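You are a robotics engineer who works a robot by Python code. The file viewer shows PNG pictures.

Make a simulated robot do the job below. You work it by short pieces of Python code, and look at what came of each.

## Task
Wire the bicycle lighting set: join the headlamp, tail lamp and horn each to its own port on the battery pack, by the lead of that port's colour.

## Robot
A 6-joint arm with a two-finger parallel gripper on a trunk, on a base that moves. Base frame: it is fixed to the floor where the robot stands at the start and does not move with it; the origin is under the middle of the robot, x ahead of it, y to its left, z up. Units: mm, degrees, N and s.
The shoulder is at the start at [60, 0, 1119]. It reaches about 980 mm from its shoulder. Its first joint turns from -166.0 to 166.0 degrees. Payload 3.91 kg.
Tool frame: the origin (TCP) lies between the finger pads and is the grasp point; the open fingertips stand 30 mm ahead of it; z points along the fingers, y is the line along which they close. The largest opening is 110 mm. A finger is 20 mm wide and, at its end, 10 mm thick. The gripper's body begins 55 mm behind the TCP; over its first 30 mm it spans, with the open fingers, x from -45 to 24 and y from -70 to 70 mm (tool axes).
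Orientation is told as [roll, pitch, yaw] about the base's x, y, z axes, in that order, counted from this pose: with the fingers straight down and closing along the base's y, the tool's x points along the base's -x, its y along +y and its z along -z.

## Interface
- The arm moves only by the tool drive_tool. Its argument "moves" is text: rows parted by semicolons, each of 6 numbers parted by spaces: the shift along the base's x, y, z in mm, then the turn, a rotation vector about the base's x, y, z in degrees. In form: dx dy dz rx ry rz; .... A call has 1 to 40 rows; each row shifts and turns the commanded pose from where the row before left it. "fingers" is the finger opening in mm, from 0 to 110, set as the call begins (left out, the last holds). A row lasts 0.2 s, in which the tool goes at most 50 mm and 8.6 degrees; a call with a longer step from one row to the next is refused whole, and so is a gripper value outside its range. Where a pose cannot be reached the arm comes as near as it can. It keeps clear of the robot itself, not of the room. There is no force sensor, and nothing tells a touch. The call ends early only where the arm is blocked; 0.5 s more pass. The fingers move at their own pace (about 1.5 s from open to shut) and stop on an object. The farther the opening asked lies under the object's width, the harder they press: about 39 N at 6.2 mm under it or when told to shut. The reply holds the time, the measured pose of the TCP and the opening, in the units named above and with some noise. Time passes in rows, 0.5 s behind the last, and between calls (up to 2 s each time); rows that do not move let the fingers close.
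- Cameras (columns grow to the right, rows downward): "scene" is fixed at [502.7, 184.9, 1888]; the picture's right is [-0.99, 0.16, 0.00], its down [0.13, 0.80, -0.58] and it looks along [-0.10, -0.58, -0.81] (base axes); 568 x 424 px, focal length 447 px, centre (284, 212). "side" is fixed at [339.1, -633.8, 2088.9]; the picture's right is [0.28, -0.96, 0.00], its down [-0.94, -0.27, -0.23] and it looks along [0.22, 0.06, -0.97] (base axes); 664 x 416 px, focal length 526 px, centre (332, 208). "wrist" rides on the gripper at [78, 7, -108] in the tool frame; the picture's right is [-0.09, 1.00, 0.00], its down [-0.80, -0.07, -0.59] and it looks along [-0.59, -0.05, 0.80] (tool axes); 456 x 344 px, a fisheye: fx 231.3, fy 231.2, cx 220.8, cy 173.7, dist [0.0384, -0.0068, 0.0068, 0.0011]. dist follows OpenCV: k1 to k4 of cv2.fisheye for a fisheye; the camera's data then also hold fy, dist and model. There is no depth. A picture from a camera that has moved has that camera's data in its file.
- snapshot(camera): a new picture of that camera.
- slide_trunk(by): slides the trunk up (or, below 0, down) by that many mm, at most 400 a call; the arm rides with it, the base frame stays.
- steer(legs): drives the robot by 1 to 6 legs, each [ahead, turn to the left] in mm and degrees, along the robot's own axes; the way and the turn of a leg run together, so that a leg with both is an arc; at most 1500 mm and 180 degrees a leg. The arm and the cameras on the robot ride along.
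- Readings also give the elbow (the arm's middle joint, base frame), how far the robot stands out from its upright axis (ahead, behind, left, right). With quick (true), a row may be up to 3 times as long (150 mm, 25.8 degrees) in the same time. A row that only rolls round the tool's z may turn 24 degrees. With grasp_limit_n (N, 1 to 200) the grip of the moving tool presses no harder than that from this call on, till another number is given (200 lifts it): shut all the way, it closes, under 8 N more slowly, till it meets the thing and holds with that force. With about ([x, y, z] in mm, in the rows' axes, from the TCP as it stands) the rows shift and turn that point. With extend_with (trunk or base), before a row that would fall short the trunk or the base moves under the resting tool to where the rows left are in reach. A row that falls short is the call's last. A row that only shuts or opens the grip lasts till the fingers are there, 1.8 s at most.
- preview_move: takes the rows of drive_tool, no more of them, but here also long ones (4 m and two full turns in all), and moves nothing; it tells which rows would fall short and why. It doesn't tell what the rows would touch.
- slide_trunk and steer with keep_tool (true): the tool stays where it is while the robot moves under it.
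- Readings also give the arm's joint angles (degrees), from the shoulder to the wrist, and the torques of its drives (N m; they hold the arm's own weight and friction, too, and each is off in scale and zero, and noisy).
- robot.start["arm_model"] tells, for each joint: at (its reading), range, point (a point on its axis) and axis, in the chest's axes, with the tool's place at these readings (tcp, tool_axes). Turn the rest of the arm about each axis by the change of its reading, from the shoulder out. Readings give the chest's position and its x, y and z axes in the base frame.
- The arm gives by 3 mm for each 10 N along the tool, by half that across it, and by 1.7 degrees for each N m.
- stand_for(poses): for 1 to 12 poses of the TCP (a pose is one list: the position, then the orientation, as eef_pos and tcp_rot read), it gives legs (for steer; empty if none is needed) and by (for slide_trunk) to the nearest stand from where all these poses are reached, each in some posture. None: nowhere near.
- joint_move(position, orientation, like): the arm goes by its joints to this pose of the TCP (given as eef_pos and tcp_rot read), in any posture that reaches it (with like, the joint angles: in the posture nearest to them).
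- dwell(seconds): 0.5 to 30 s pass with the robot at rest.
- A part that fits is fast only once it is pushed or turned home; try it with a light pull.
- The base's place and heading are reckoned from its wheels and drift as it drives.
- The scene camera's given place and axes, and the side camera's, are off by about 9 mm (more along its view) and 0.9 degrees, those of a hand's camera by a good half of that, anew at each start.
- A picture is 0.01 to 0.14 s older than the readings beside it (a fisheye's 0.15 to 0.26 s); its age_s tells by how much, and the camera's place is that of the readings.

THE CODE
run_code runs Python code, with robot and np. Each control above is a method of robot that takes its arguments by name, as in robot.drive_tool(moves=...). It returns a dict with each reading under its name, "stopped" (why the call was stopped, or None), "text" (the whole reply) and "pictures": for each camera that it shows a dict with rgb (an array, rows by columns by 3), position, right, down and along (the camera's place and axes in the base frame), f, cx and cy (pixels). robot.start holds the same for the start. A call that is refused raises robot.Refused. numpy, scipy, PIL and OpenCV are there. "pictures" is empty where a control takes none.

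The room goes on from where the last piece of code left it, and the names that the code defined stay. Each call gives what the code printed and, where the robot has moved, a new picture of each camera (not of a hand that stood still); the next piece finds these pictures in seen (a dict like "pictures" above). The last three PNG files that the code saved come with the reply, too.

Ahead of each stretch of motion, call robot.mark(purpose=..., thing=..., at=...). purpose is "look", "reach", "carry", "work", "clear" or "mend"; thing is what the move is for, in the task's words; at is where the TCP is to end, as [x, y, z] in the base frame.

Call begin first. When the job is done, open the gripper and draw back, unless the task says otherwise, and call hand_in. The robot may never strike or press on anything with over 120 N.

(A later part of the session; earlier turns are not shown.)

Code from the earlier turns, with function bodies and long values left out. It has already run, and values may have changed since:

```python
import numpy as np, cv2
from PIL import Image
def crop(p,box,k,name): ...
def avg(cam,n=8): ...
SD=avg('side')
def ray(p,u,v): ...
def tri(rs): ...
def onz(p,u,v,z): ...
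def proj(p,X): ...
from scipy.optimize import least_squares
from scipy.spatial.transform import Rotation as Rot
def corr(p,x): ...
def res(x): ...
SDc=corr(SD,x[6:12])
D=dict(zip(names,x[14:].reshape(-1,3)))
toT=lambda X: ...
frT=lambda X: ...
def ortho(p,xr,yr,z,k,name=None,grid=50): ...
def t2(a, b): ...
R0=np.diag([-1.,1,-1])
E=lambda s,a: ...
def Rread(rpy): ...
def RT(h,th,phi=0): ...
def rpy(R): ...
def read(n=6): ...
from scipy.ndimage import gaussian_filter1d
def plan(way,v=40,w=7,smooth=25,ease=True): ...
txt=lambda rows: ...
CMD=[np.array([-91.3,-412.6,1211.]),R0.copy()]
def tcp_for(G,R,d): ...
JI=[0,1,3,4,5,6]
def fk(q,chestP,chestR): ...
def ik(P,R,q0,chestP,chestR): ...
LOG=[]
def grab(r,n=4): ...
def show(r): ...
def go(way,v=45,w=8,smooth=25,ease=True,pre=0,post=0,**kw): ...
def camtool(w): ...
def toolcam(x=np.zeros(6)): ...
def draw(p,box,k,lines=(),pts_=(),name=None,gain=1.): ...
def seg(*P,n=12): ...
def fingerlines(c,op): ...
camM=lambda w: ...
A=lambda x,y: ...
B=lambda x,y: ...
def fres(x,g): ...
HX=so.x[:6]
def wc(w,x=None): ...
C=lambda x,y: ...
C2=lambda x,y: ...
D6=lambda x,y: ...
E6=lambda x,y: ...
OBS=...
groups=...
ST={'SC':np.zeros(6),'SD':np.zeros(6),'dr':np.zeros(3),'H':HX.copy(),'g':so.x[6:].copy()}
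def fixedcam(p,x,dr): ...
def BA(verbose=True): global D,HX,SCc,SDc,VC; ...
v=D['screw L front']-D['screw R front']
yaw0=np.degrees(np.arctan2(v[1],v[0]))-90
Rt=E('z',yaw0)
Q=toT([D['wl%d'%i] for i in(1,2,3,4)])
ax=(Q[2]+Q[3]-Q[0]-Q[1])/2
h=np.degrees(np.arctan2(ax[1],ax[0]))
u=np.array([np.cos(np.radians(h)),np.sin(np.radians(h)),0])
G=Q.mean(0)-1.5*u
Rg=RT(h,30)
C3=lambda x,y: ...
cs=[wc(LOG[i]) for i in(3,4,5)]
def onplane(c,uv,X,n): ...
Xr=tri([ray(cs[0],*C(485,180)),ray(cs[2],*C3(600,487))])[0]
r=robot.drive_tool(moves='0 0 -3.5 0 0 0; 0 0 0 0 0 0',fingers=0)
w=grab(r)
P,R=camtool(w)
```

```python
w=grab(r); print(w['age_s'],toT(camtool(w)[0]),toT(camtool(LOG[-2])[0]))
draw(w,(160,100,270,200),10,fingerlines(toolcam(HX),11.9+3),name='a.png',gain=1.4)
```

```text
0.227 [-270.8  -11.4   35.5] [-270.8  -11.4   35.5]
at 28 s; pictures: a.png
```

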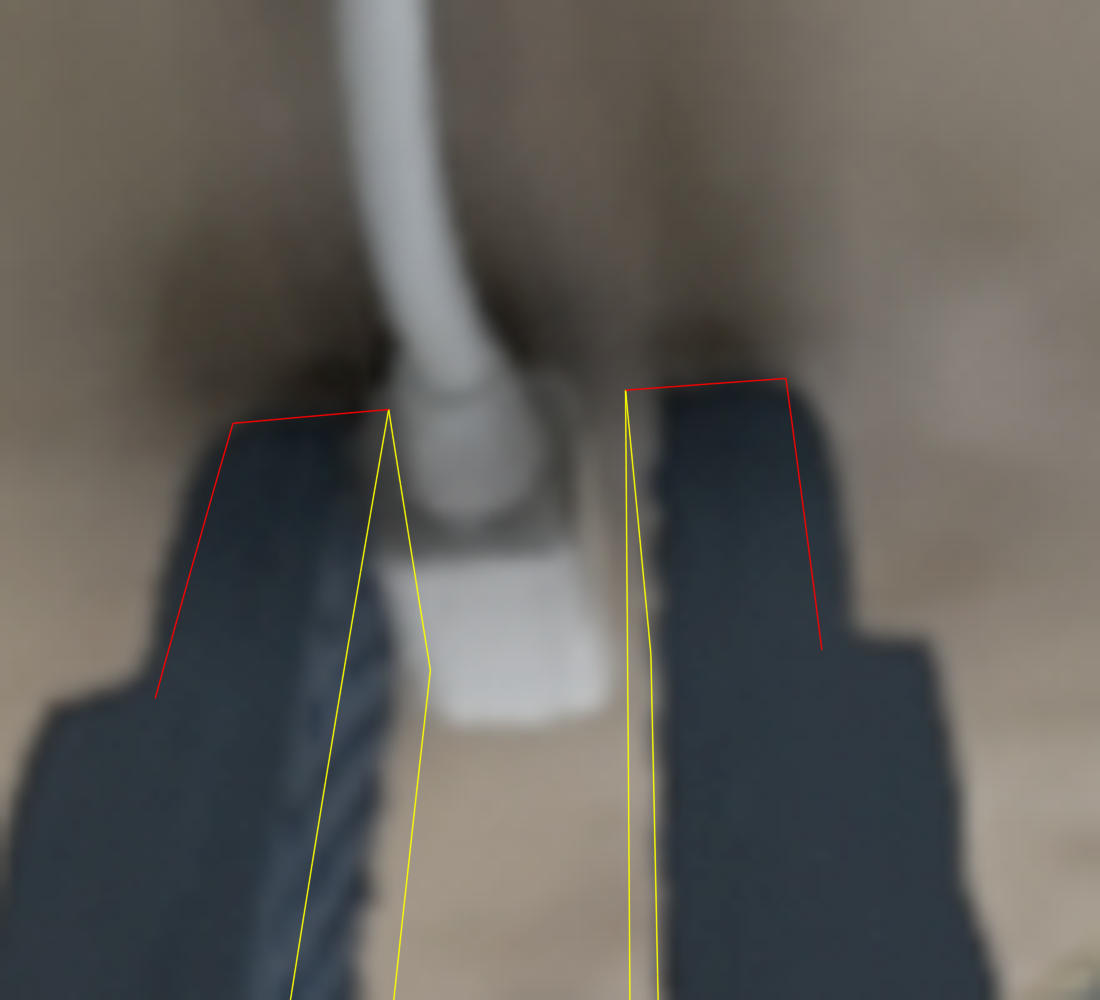

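```python
LOG.pop(); O=np.array([722.6,-479.1,850.])
def chest(r): return np.array(r['chest position']),np.array(r['chest axes']).T
def jpath(way,r,v=45,w=8,every=3):
    rows=plan([tuple(CMD)]+list(way),v,w); P,R=CMD[0].copy(),CMD[1].copy(); q=r['joint angles']; cP,cR=chest(r)
    for i,x in enumerate(rows):
        P=P+x[:3];R=Rot.from_rotvec(np.radians(x[3:])).as_matrix()@R; q,e=ik(P,R,q,cP,cR)
        if i%every==0 or i==len(rows)-1 or e>1: print(i,toT(P),q[JI],round(e,1))
    print(robot.preview_move(moves=txt(rows))['text'])
def pose(G,h,th,phi=0): R=RT(h,th,phi); return (tcp_for(G,R,30),R)
way=[(CMD[0]+[0,0,40],CMD[1]),pose([-190,110,80],45,30),pose([-70,155,80],0,30)]
jpath(way,r)
```

```text
0 [-269.6  -10.4   32.6] [ -35.1   11.3  125.8   25.9   64.8 -143.5] 0.0
3 [-256.1   11.2   76.3] [ -37.1    5.5  124.9   30.2   65.7 -129.9] 0.0
6 [-231.1   50.9   89.6] [ -43.     0.9  127.9   37.7   54.5 -107.8] 0.0
9 [-205.6   90.5  102.8] [-52.5  -2.6 129.4  37.7  40.1 -78.7] 0.0
12 [-154.8  121.4  106. ] [-62.5   1.1 124.7  21.2  27.1 -35.8] 0.0
15 [-97.  149.2 106. ] [-70.4   9.  115.1 -12.4  26.9  20.8] 0.0
17 [-85. 155. 106.] [-71.8  10.9 112.5 -17.9  28.8  30.8] 0.0
every row is in reach
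at 28 s; pictures: scene, wrist, side
```

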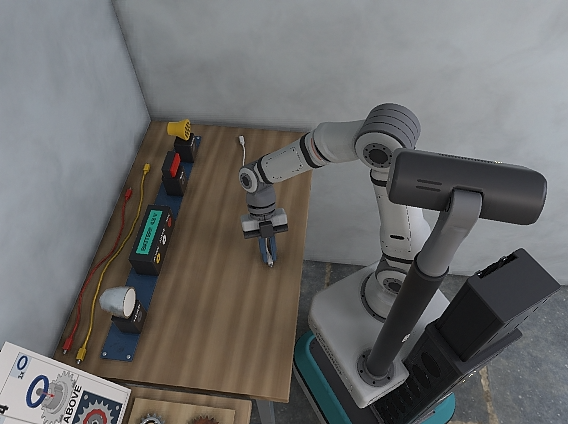

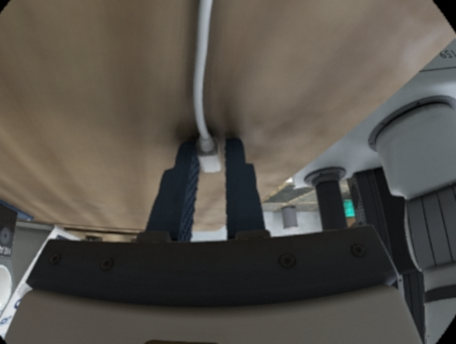

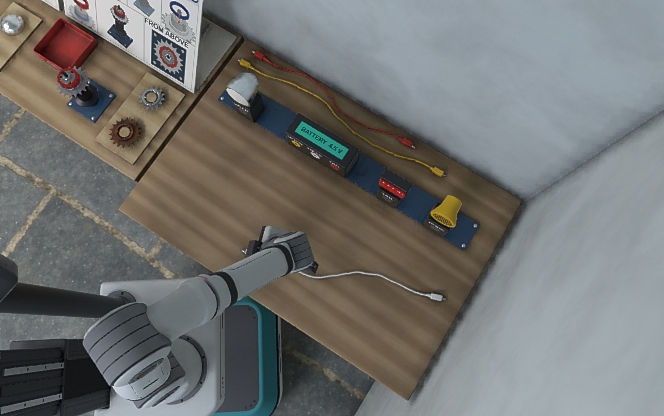

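```python
def mv(way,purpose,thing,post=2,**kw):
    global r,w
    if purpose: robot.mark(purpose=purpose,thing=thing,at=[round(float(x),1) for x in way[-1][0]])
    r=go(way,post=post,**kw); w=grab(r); w['cmd']=(CMD[0].copy(),CMD[1].copy()); P,R=camtool(w)
    print('  view',len(LOG)-1,'cam-cmd',(P-CMD[0])@Rt,(np.degrees(Rot.from_matrix(R@CMD[1].T).as_rotvec())@Rt).round(2).tolist())
mv(way,'carry','white lead to the headlamp')
draw(w,(120,70,400,250),5,name='a.png',gain=1.4); draw(w,(160,100,270,200),10,fingerlines(toolcam(HX),r['opening']+3),name='b.png',gain=1.4)
```

```text
t 32.1 stop None T [-87.  155.5 105.7] rpyT [  0.1 -30.1   0.6] op 11.8 err [-2.   0.5 -0.3] [ 0.1 -0.1  0.6]
  q [-71.8, 10.4, 0.0, 113.3, -17.7, 28.4, 30.2] tq [1.09, -12.84, 1.0, -8.35, -0.14, -0.48, 0.15] chest [122.2, -233.3, 920.1]
  view 7 cam-cmd [-2.5 -0.8  1.9] [0.08, -0.18, 0.54]
at 32 s; pictures: scene, wrist, side, a.png, b.png
```

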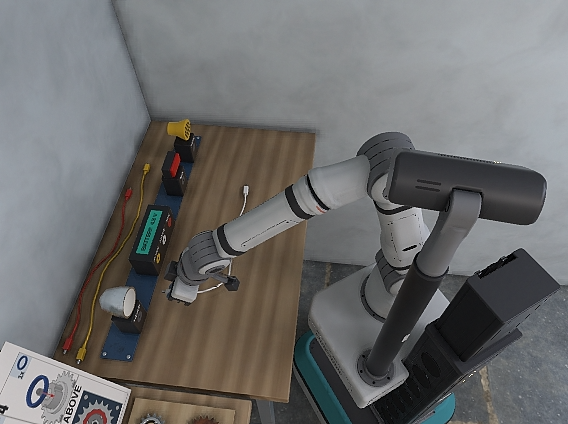

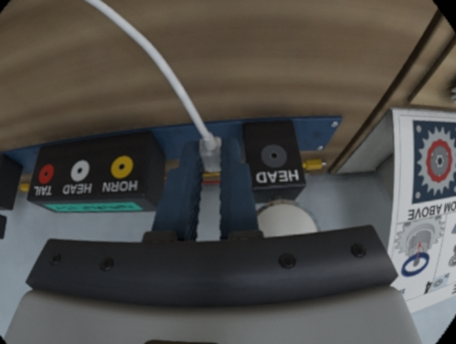

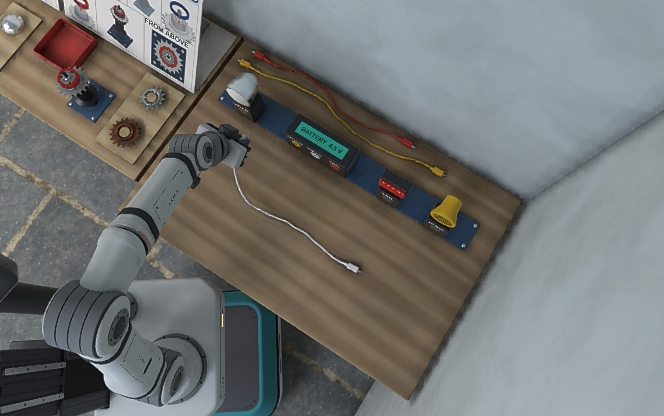

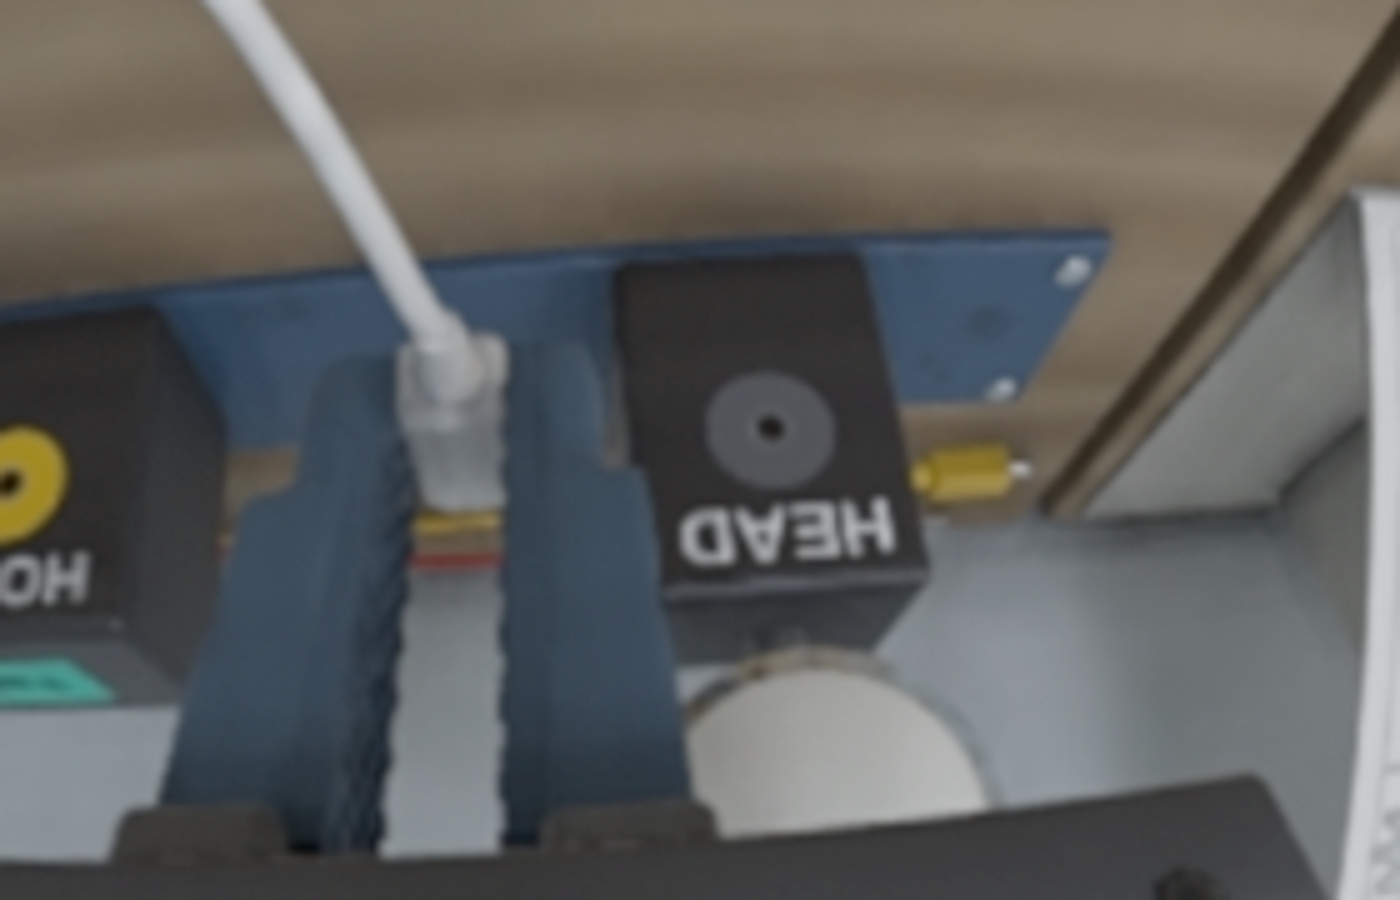

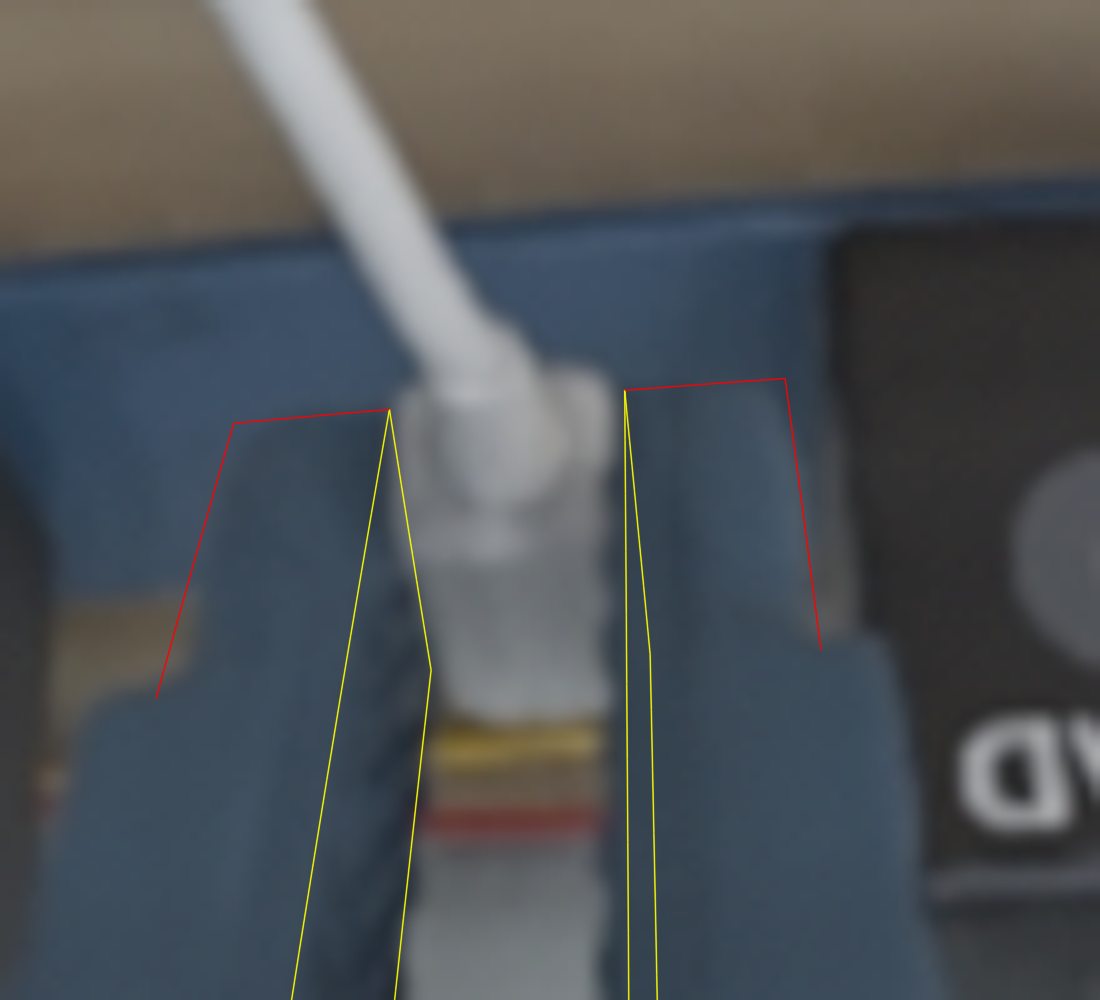

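```python
from scipy.ndimage import map_coordinates
def sample(c,X,ch=None):
    uv=proj(c,X.reshape(-1,3))-.5; im=c['rgb'].astype(float)
    return np.stack([map_coordinates(im[...,i],[uv[:,1],uv[:,0]],order=3,mode='nearest') for i in range(3)],-1).reshape(X.shape[:-1]+(3,))
def face(c,C0,half=24,k=8):
    g=np.arange(-half,half,1/k)+.5/k; Y,Z=np.meshgrid(-g,-g); return np.clip(sample(c,frT(np.stack([Y*0+C0[0],Y+C0[1],Z+C0[2]],-1))),0,255).astype(np.uint8)
def ring(c,uv,xp=0.,rad=13.,ang=None,win=3.):
    C0=toT(onplane(c,uv,frT([xp,0,0]),Rt[:,0])); a=np.radians(np.arange(0,360,6.) if ang is None else np.array(ang,float))
    for it in range(3):
        rr=np.arange(rad-win,rad+win,.1); X=np.stack([np.full((len(a),len(rr)),xp),C0[1]+np.outer(np.cos(a),rr),C0[2]+np.outer(np.sin(a),rr)],-1)
        I=sample(c,frT(X)); dirn=(I[:,:5].mean((0,1))-I[:,-5:].mean((0,1))); g=-np.gradient(gaussian_filter1d(I@dirn,3,axis=1),axis=1); re=rr[g.argmax(1)]
        p=np.stack([C0[1]+re*np.cos(a),C0[2]+re*np.sin(a)],1)
        so=least_squares(lambda x:np.hypot(p[:,0]-x[0],p[:,1]-x[1])-x[2],[C0[1],C0[2],rad],loss='cauchy',f_scale=.3); C0[1:]=so.x[:2]; rad=so.x[2]
    return tuple(proj(c,frT(C0))[0]),C0,round(rad,2),round(float(np.median(abs(so.fun))),2)
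c=wc(w); ims=[]
for k,uv in [('headport',(274,155.4)),('port Y',(122,166.5)),('port W',(80,170.5)),('port R',(46.5,174))]:
    uv,C0,rad,e=ring(c,uv); print(k,np.round(uv,2).tolist(),C0,rad,e,toT(D[k])); OBS.append((7,k,uv,.3)); ims.append(face(c,C0))
Image.fromarray(np.hstack(ims)).save('a.png')
F5=lambda x,y:(120+x/5,70+y/5)
OBS+=[(7,'screw L front',F5(1074,271),.6),(7,'yel L',F5(968,473),.8),(7,'green2',F5(68,660),.7),(7,'green1',F5(115,700),.8)]
OBS=[o for o in OBS if not o[1].startswith('wl')]; TOOLOBS=[]; groups=[g for g in groups if g[0]!='wl1']
EXTRA=[lambda D:[(D['white L'][2]-D['tBR'][2]-7)/2],lambda D:[(D['tBR'][2]-850)/1.5],lambda D:(D['white L'][:2]-[460.2,-401.5])/2]
BA()
for k in D: print(k,toT(D[k]),end='; ')
```

```text
headport [274.11, 155.82] [  0.  209.5  49.6] 12.98 0.1 [ -1.6 209.2  49.7]
port Y [121.81, 166.93] [ 0.  50.3 49.4] 13.14 0.1 [-0.4 55.7 48.9]
port W [79.93, 170.66] [ 0.  -5.9 49.4] 13.22 0.09 [-0.  -0.  48.8]
port R [46.16, 174.01] [  0.  -62.1  49.5] 13.14 0.1 [ -0.1 -55.   48.9]
cost 26.914134892413554 {'SC': [3.61, -5.37, -13.01, 0.18, -0.2, -0.15], 'SD': [-1.33, 1.93, 4.82, 0.21, 0.24, 0.44], 'dr': [5.11, -7.55, 0.24], 'H': [-1.09, 5.6, 11.87, 0.19, -0.07, 0.02], 'g': [2.31, 0.02]}
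[[-0.22, -0.38, -0.11, -0.06, 0.08, -0.06], [-0.02, 0.21, 0.15, 0.05, -0.04, 0.04], [0.36, 0.03, -0.13, -0.02, 0.0, 0.06]]
green1 [40.4 63.8 86. ]; green2 [ 9.7 65.3 85.9]; green3 [  9.6 -66.2  85.9]; green4 [ 41.1 -65.8  86. ]; headport [ -5.4 208.1  52.2]; hornport [  -5.8 -332.    49.7]; port R [ -4.3 -54.7  52. ]; port W [-4.3 -0.3 51.9]; port Y [-5.  54.6 52.2]; red L [155.9 276.8   9.5]; red R [ 156.4 -165.7    9.3]; screw L front [  7.5 289.5   9.2]; screw R front [   7.2 -408.7    9.1]; tBR [ 180.9 -476.1    0.7]; tFL [-362.8  337.7    0.4]; tFR [-361.6 -478.2    0.6]; tailport [  -3.  -201.3   44.8]; white L [-275.3    4.5    9.4]; white R [-131.9 -415.4    9.3]; yel L [117.3 296.    9.3]; yel R [ 132.2 -267.7    9.3];
at 32 s; pictures: a.png
```

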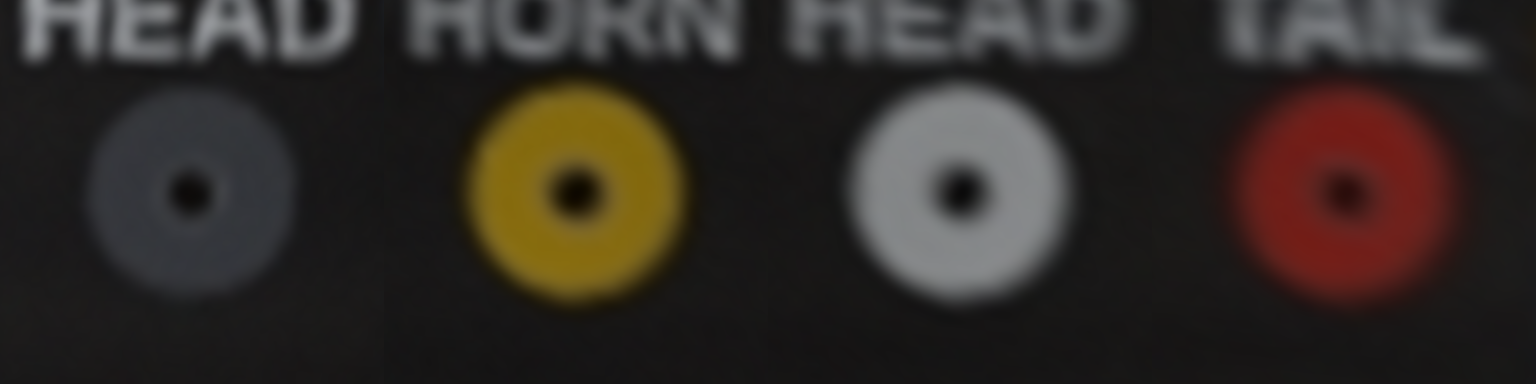

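```python
def handframe(th):  # axes: forward, left, up at the fingertip centre, expressed in tool axes
    return (E('y',-th)@R0).T
def handcam(th):
    c=toolcam(HX); M=handframe(th).T; q=dict(c); q['position']=M@(c['position']-[0,0,30])
    for k in('right','down','along'): q[k]=M@c[k]
    return q
hc=handcam(30); print(hc['position'])
for nm,uv in [('rear bottom',C3(500,374)),('rear top',C3(505,552)),('front top',C3(528,722)),('rbL',C3(397,400)),('rbR',C3(612,380)),('ftL',C3(440,705)),('ftR',C3(605,700))]:
    o,d=ray(hc,*uv); print(nm,[o+d*(z-o[2])/d[2] for z in ((-6,-5,-4) if nm[:2]=='rb' or 'bottom' in nm else (7.5,8.5,9.5))])
im=ortho(SDc,(-300,-250),(-30,45),7,14,None,0); 
a=ortho(fixedcam(SD,ST['SD'],ST['dr']),(100,180),(250,335),7,8,None,10); b=ortho(fixedcam(SD,ST['SD'],ST['dr']),(100,180),(-310,-225),7,8,None,10)
Image.fromarray(np.hstack([a,b])).save('a.png')
c3=wc(LOG[3]); c3['rgb']=LOG[3]['rgb']
for uv in [C(375,205),C(435,527),C(455,605)]: print([toT(onz(c3,*uv,850+z)) for z in (7,9,13.5)])
```

```text
[-129.7   12.6   70.8]
rear bottom [array([-10.2,  -0.2,  -6. ]), array([-11.8,   0. ,  -5. ]), array([-13.3,   0.2,  -4. ])]
rear top [array([-12.2,   0.1,   7.5]), array([-14.1,   0.3,   8.5]), array([-15.9,   0.5,   9.5])]
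front top [array([12.1, -1.2,  7.5]), array([ 9.9, -1. ,  8.5]), array([ 7.6, -0.8,  9.5])]
rbL [array([-8.2, -6.9, -6. ]), array([-9.8, -6.6, -5. ]), array([-11.4,  -6.4,  -4. ])]
rbR [array([-8.5,  6.6, -6. ]), array([-10.1,   6.7,  -5. ]), array([-11.7,   6.8,  -4. ])]
ftL [array([ 8.4, -6.7,  7.5]), array([ 6.2, -6.4,  8.5]), array([ 4. , -6.1,  9.5])]
ftR [array([9.4, 4.2, 7.5]), array([7.2, 4.3, 8.5]), array([5. , 4.5, 9.5])]
[array([-271.9,   -4.4,    7. ]), array([-271.8,   -5.4,    9. ]), array([-271.6,   -7.8,   13.5])]
[array([-279.8,   19.9,    7. ]), array([-279.6,   18.6,    9. ]), array([-279.2,   15.7,   13.5])]
[array([-282.3,   26.2,    7. ]), array([-282.1,   24.9,    9. ]), array([-281.6,   21.8,   13.5])]
at 32 s; pictures: a.png
```

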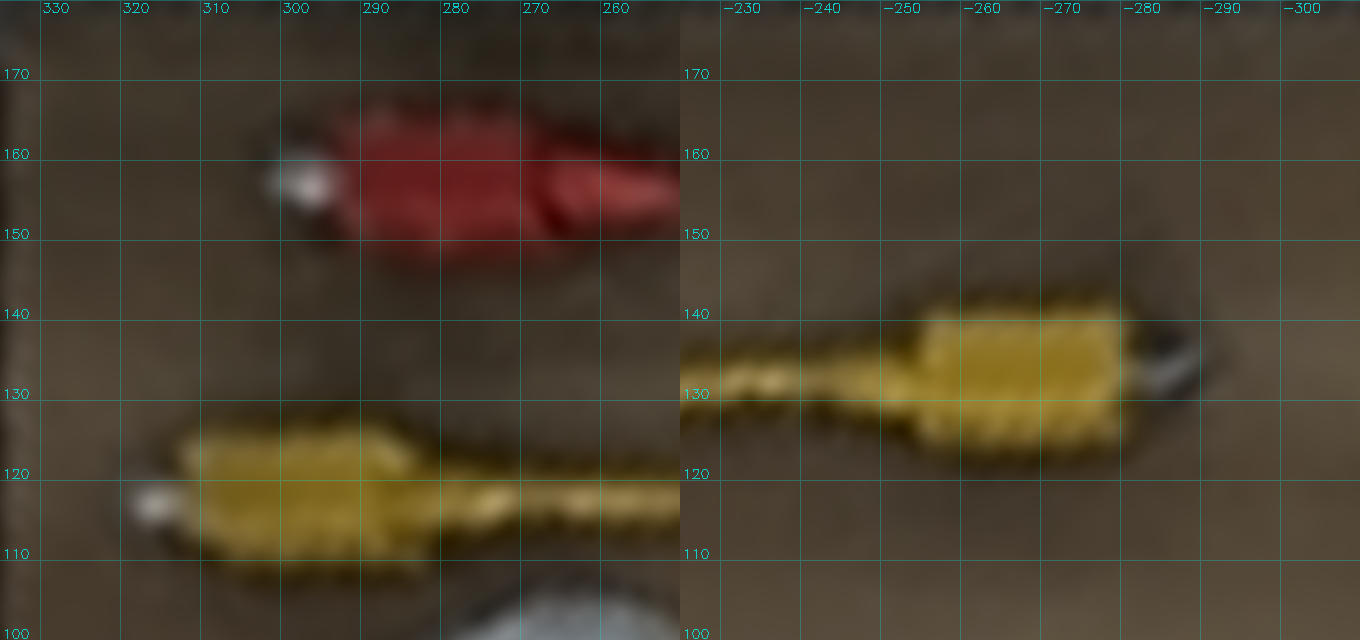

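```python
OFF=np.array([-2.,-0.6,1.9]); YO=0.5     # actual minus commanded (table axes), yaw
tip=np.array([24.5,0,1.3])
def pinpose(X,th,tip,h=0,phi=0): return pose(np.array(X,float)-E('z',h)@tip-OFF,h-YO,th,phi)
pt=toT(D['headport'])
mv([pinpose(pt+[-30,-8,5],30,tip),pinpose(pt+[-14,0,0],30,tip)],'carry','white lead to the headlamp',v=25)
def check(pt,th,tip,name='a.png',gain=1.6):
    c=wc(w); P,R=camtool(w); M=R@handframe(th); G=P+30*R[:,2]
    a=np.radians(np.arange(0,361,10.)); circ=lambda X,rad:frT(np.stack([a*0+X[0],X[1]+rad*np.cos(a),X[2]+rad*np.sin(a)],1))
    T=toT(G+M@tip); print('pin tip',T,'minus port',T-pt)
    A_=draw(w,(170,120,250,220),10,[(proj(c,circ(pt,13)),(0,255,0)),(proj(c,circ(pt,3)),(0,255,0))],[(proj(c,frT(T)),(255,0,0))],gain=gain)
    Image.fromarray(np.hstack([draw(w,(170,120,250,220),10,gain=gain),A_])).save(name); return c,T
c,T=check(pt,30,tip)
```

```text
t 33.8 stop None T [-60.6 208.1  74.5] rpyT [ -0.1 -30.   -0. ] op 11.8 err [-3.7 -0.7 -0.5] [-0.1  0.   0.4]
  q [-77.1, 18.1, 0.0, 107.7, -24.0, 28.1, 41.1] tq [0.52, -15.61, 1.08, -8.01, -0.26, -0.39, 0.11] chest [122.2, -233.3, 920.1]
  view 8 cam-cmd [-2.2 -1.   1.8] [-0.05, -0.07, 0.47]
pin tip [-19.6 207.8  52.2] minus port [-14.2  -0.3  -0. ]
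at 34 s; pictures: scene, wrist, side, a.png
```

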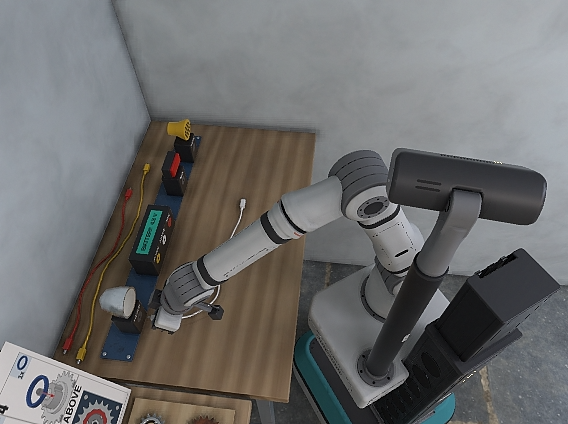

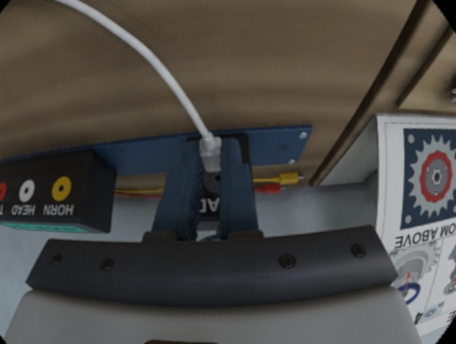

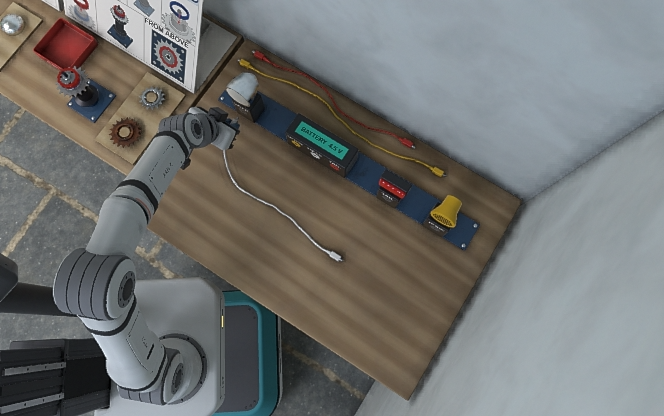

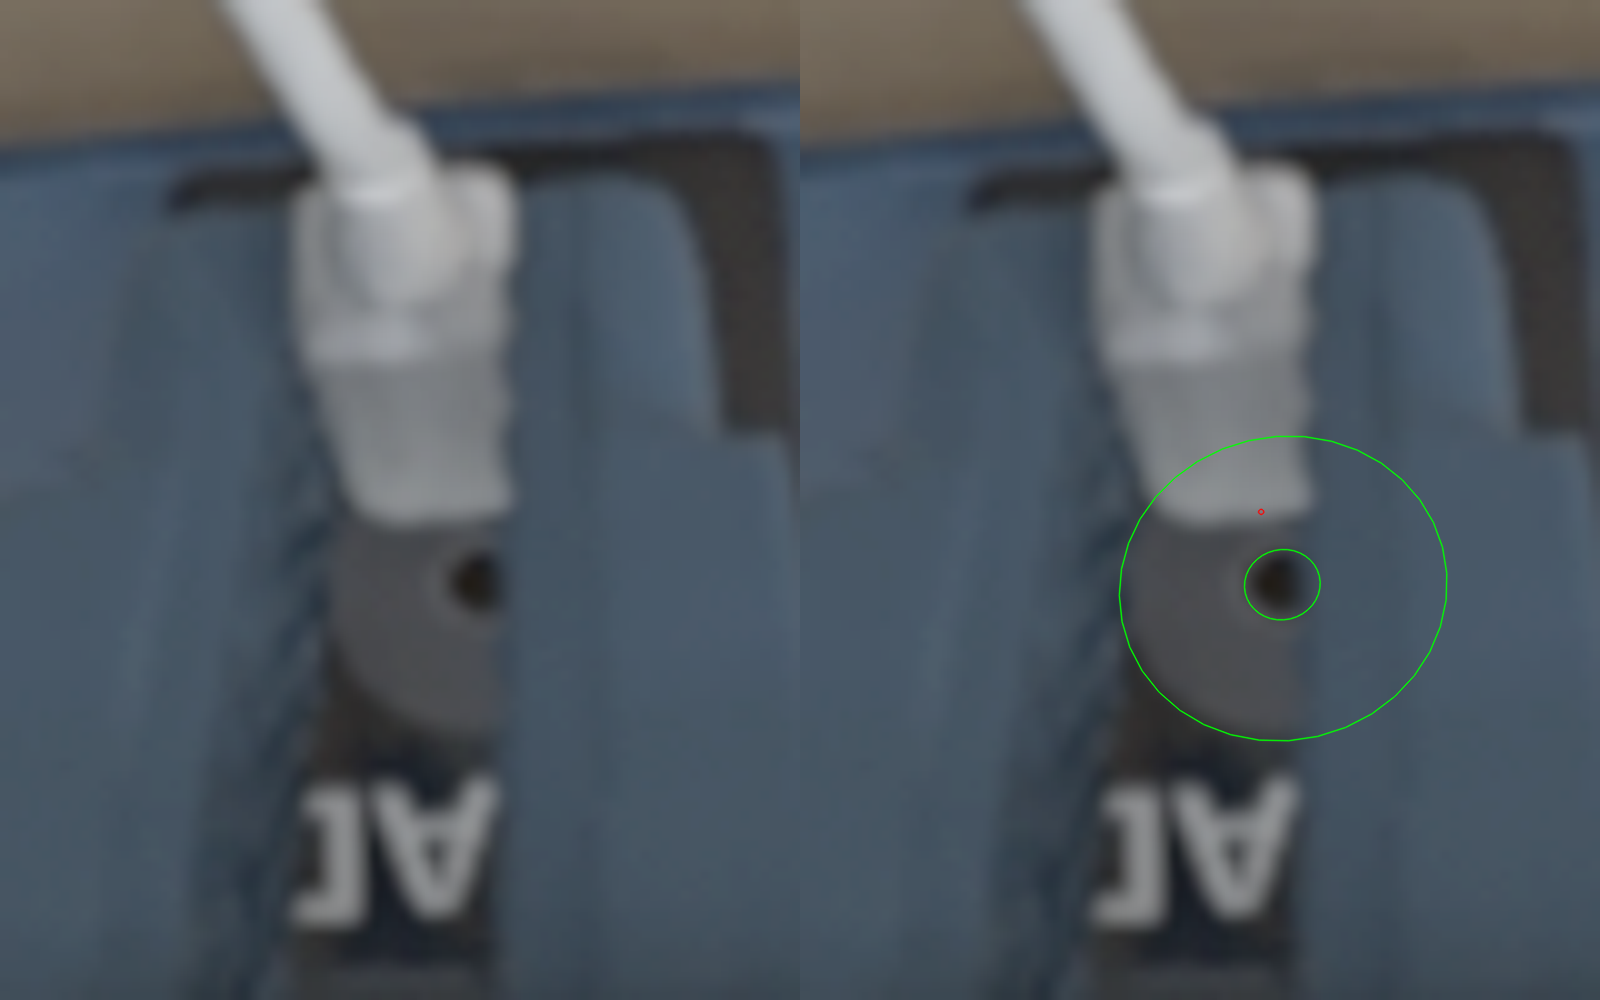

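```python
G10=lambda x,y:(170+x/10,120+y/10)
OBS.append((8,'headport',G10(478,583),.3))
for k in('port Y','port W'):
    uv,C0,rad,e=ring(c,proj(c,D[k])[0],-5); print(k,C0,rad,e); OBS.append((8,k,uv,.3))
groups[3]=['port Y','port W','port R','headport']
EXTRA.append(lambda D:[np.cross((D['headport']-D['port R'])[:2],(D[k]-D['port R'])[:2])/263/.3 for k in('port Y','port W')])
BA()
for k in('headport','port Y','port W','port R','hornport','tailport'): print(k,toT(D[k]),end='; ')
pt=toT(D['headport']); c=wc(w); obs=toT(onplane(c,G10(478,583),frT(pt),Rt[:,0])); P,R=camtool(w); T=toT(P+30*R[:,2]+R@handframe(30)@tip)
d=obs-T; print('\nport minus tip',d)
```

```text
port Y [-5.  55.2 52.3] 12.64 0.1
port W [-5.   1.1 52.5] 12.75 0.11
cost 27.40389978708287 {'SC': [3.61, -5.44, -13.07, 0.17, -0.2, -0.15], 'SD': [-1.26, 2.01, 4.84, 0.2, 0.24, 0.43], 'dr': [5.26, -7.51, 0.22], 'H': [-1.1, 5.71, 11.83, 0.21, -0.06, 0.06], 'g': [2.33, 0.02]}
[[-0.21, -0.39, -0.1, -0.06, 0.08, -0.05], [-0.03, 0.22, 0.13, 0.04, -0.03, 0.05], [0.52, -0.11, -0.21, -0.04, 0.01, 0.07], [-0.14, 0.14, 0.09, 0.02, -0.01, -0.03]]
headport [ -5.3 207.8  52.1]; port Y [-4.6 54.4 52.1]; port W [-4.3 -0.4 52. ]; port R [ -4.1 -55.   52. ]; hornport [  -5.8 -332.2   49.7]; tailport [  -2.9 -201.5   44.7]; 
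port minus tip [14.3 -0.1 -0.1]
at 34 s; pictures: none, as the robot has not moved
```

```python
def shift(d,h=0): return (CMD[0]+Rt@E('z',h)@np.array(d,float),CMD[1])
mv([shift([19.5,0,-0.1])],'work','white plug into the headlamp',v=7)
c,T=check(pt,30,tip)
```

```text
t 35.5 stop None T [-41.7 209.2  73.7] rpyT [  0.1 -29.9   0.1] op 11.8 err [-4.3  0.4 -1.2] [0.1 0.1 0.6]
  q [-76.2, 20.4, 0.0, 104.3, -22.1, 29.0, 38.4] tq [1.44, -16.94, 1.2, -9.45, -0.53, -0.73, 0.22] chest [122.2, -233.2, 920.1]
  view 9 cam-cmd [-2.7 -0.6  0.2] [-0.02, 0.19, 0.45]
pin tip [ -0.7 208.1  50.3] minus port [ 4.6  0.3 -1.9]
at 36 s; pictures: scene, wrist, side, a.png
```

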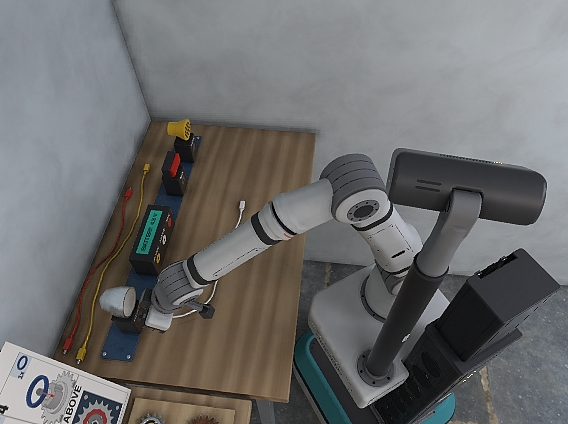

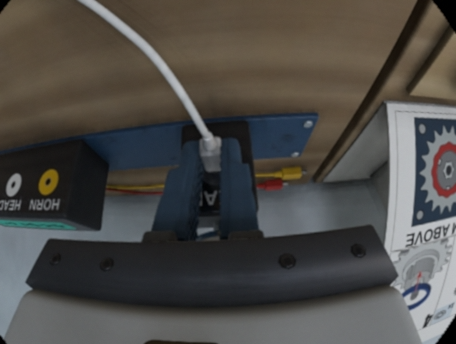

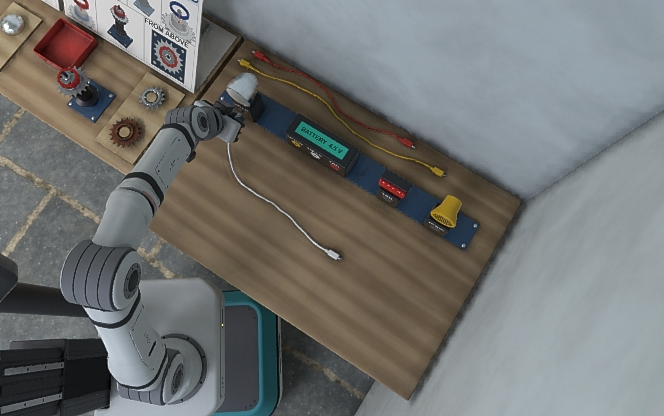

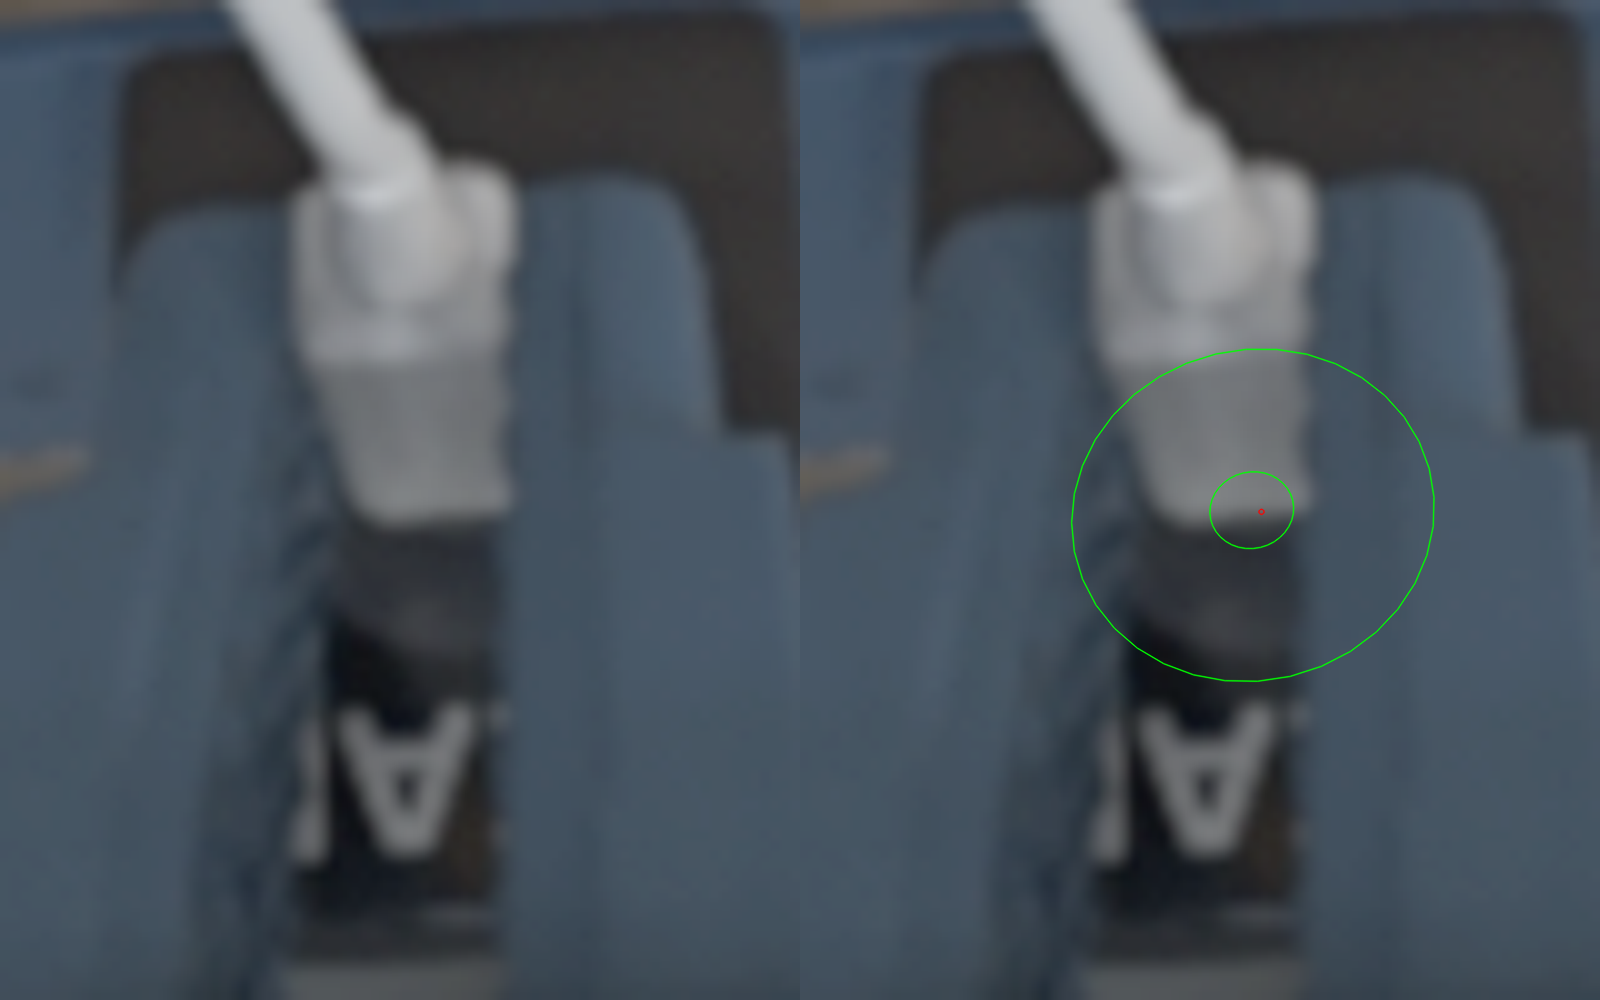

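```python
mv([shift([10,0,0])],'work','white plug into the headlamp',v=5)
c,T=check(pt,30,tip)
```

```text
t 37.0 stop None T [-33.5 208.1  75.3] rpyT [ -0.  -29.5   0.1] op 11.8 err [-6.1 -0.7  0.4] [0.  0.5 0.6]
  q [-75.8, 21.5, 0.0, 102.5, -21.1, 29.7, 37.1] tq [2.61, -16.35, 1.08, -11.02, -0.95, -1.67, 0.18] chest [121.6, -233.0, 920.2]
  view 10 cam-cmd [-4.9 -0.6  0.9] [0.0, 0.36, 0.47]
pin tip [  7.1 208.2  50.9] minus port [12.3  0.4 -1.2]
at 37 s; pictures: scene, wrist, side, a.png
```

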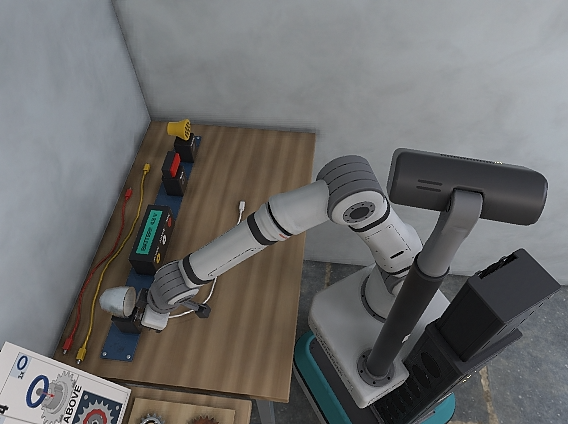

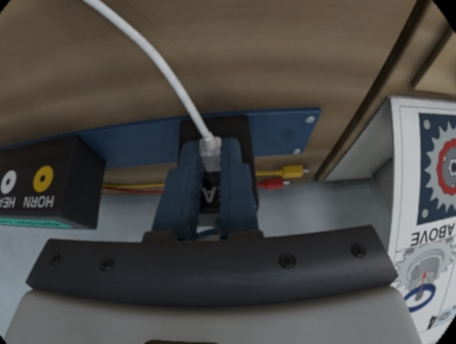

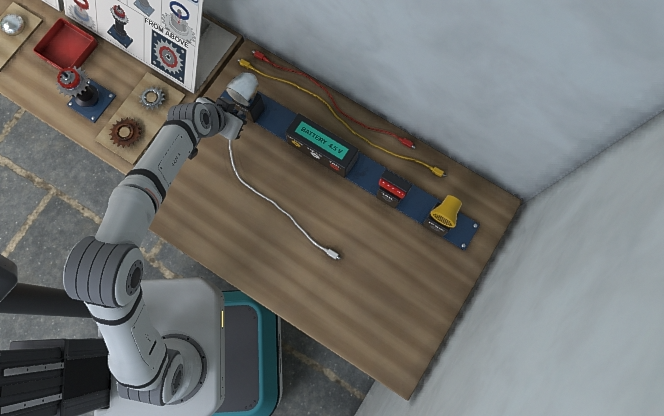

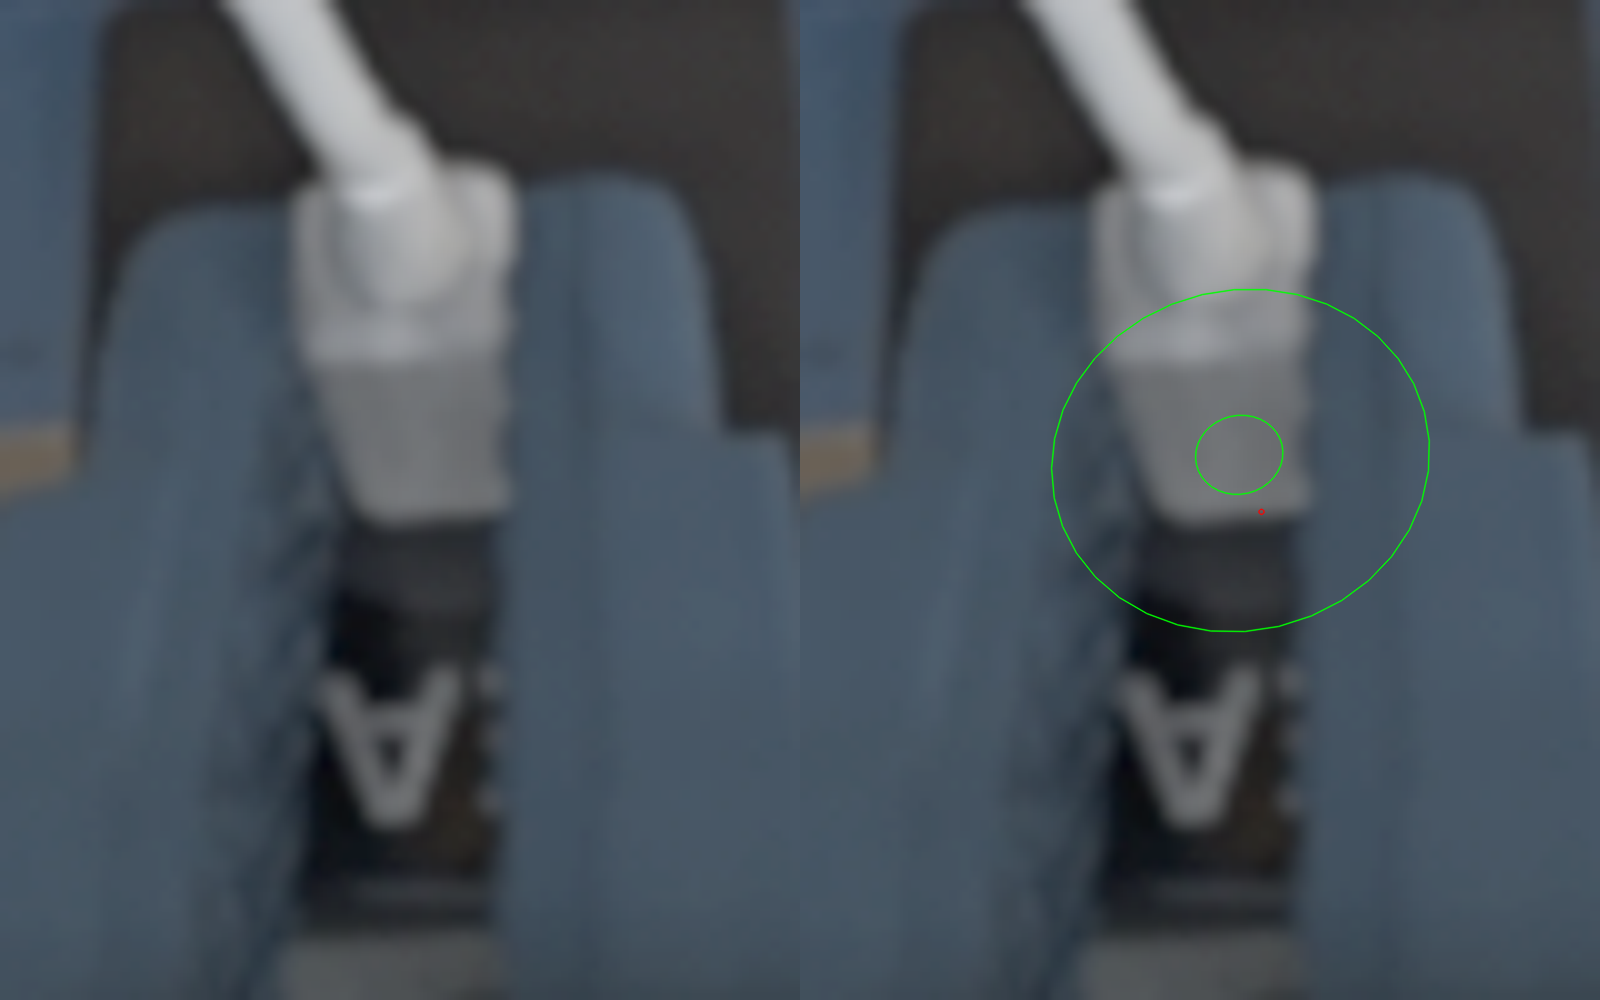

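```python
GM=np.ones((344,456),np.uint8)
cv2.fillPoly(GM,[np.array([[0,344],[0,262],[40,232],[140,226],[152,168],[172,132],[246,128],[260,160],[272,222],[380,218],[456,262],[456,344]])],0)
GM[:, :6]=0;GM[:,-6:]=0;GM[:5]=0
def grid3(x,y,z,st=1.):
    f=lambda a:np.arange(a[0],a[1],st) if isinstance(a,tuple) else [a]
    return frT(np.stack(np.meshgrid(f(x),f(y),f(z),indexing='ij'),-1).reshape(-1,3))
def align(ref,cur,regs,extra=None):
    gr=lambda c:cv2.GaussianBlur(c['rgb'].astype('f4').mean(2),(0,0),.8)
    A_,B_=gr(ref),gr(cur); m=GM.copy()
    if extra is not None: m[extra]=1
    sm=lambda I,uv:map_coordinates(I,[uv[:,1]-.5,uv[:,0]-.5],order=1,mode='nearest')
    ok=lambda uv:map_coordinates(m,[uv[:,1]-.5,uv[:,0]-.5],order=0,cval=0)>0
    Rg=[]
    for X in regs:
        k=ok(proj(ref,X))&ok(proj(cur,X))
        if k.sum()>60: Rg.append((X[k],sm(A_,proj(ref,X[k]))))
    def f(x):
        c=corr(cur,x); out=[]
        for X,a in Rg:
            b=sm(B_,proj(c,X)); a0=a-a.mean(); b0=b-b.mean(); out.append((a0-b0*(a0.std()/b0.std()))/8)
        return np.concatenate(out+[x[:3]/1.5,x[3:]/.15])
    so=least_squares(f,np.zeros(6),loss='soft_l1',diff_step=None,x_scale=[1,1,1,.2,.2,.2],method='trf',jac=lambda x:np.stack([(f(x+e)-f(x-e))/(2*e.sum()) for e in np.diag([.1,.1,.1,.02,.02,.02])],1))
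    return corr(cur,so.x),so.x,len(Rg)
def toolof(c):
    t=toolcam(HX); R=camM(c)@camM(t).T; return c['position']-R@t['position'],R
def force(r,r0):
    cP,cR=chest(r); q=np.array(r['joint angles']); P,R,_=fk(q,cP,cR); G=P+30*R[:,2]; J=[]
    for j in JI:
        q2=q.copy();q2[j]+=.1;P2,R2,_=fk(q2,cP,cR); J.append((P2+30*R2[:,2]-G)/1000/np.radians(.1))
    dt=(np.array(r['joint torques'])-r0['joint torques'])[JI]; W=1/np.array([1,2.,1,.2,.2,.1])
    return np.linalg.lstsq(np.array(J)*W[:,None],dt*W,rcond=None)[0]@Rt
REG=[grid3(-4.5,(-78,78),(32,79)),grid3(-5.2,(185,231),(64,79),.6),grid3((0,16),(280,298),7,.6),grid3((55,72),(280,298),7,.6),grid3(-5.2,(178,238),(0,14)),grid3((105,130),(275,325),9)]
ex=(slice(176,222),slice(204,218))
for v in(9,10):
    c,x,n=align(VC[8],wc(LOG[v]),REG,ex); P,R=toolof(c); print(v,n,x.round(2).tolist(),'tip-port',toT(P+30*R[:,2]+R@handframe(30)@tip)-pt,'F',force(LOG[v]['r'],LOG[8]['r']))
P,R=toolof(VC[8]);print(toT(P+30*R[:,2]+R@handframe(30)@tip)-pt)
```

```text
9 6 [-0.14, -0.38, 0.8, -0.06, -0.21, 0.03] tip-port [ 4.8 -0.  -0.5] F [ 1.8 -1.   2.1]
10 6 [-0.29, -0.03, 0.05, -0.17, -0.16, -0.01] tip-port [12.3  0.1 -0.6] F [ 8.4 -1.2  0.8]
[-14.5   0.    0.2]
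at 37 s; pictures: none, as the robot has not moved
```

```python
def depth(ref,r0,pt,th,tip,regs):
    c,x,n=align(ref,wc(w),regs,ex); P,R=toolof(c); print('  regs',n,'tip-port',toT(P+30*R[:,2]+R@handframe(th)@tip)-pt,'F',force(r,r0))
mv([shift([3,0,0])],'work','white plug into the headlamp',v=3,ease=False)
depth(VC[8],LOG[8]['r'],pt,30,tip,REG); c,T=check(pt,30,tip)
```

```text
t 37.7 stop None T [-32.7 208.7  75. ] rpyT [ -0.  -29.3  -0. ] op 11.8 err [-8.3 -0.1  0.1] [0.  0.7 0.5]
  q [-75.7, 21.8, 0.0, 102.0, -20.5, 30.2, 36.7] tq [3.88, -16.45, 1.21, -13.33, -1.46, -2.61, 0.16] chest [121.7, -233.3, 920.5]
  view 11 cam-cmd [-8.6 -0.2  0.9] [0.01, 0.71, 0.39]
  regs 6 tip-port [13.3  0.1 -0.6] F [14.5 -1.9  1.2]
pin tip [  6.2 208.5  50.6] minus port [11.5  0.7 -1.5]
at 38 s; pictures: scene, wrist, side, a.png
```

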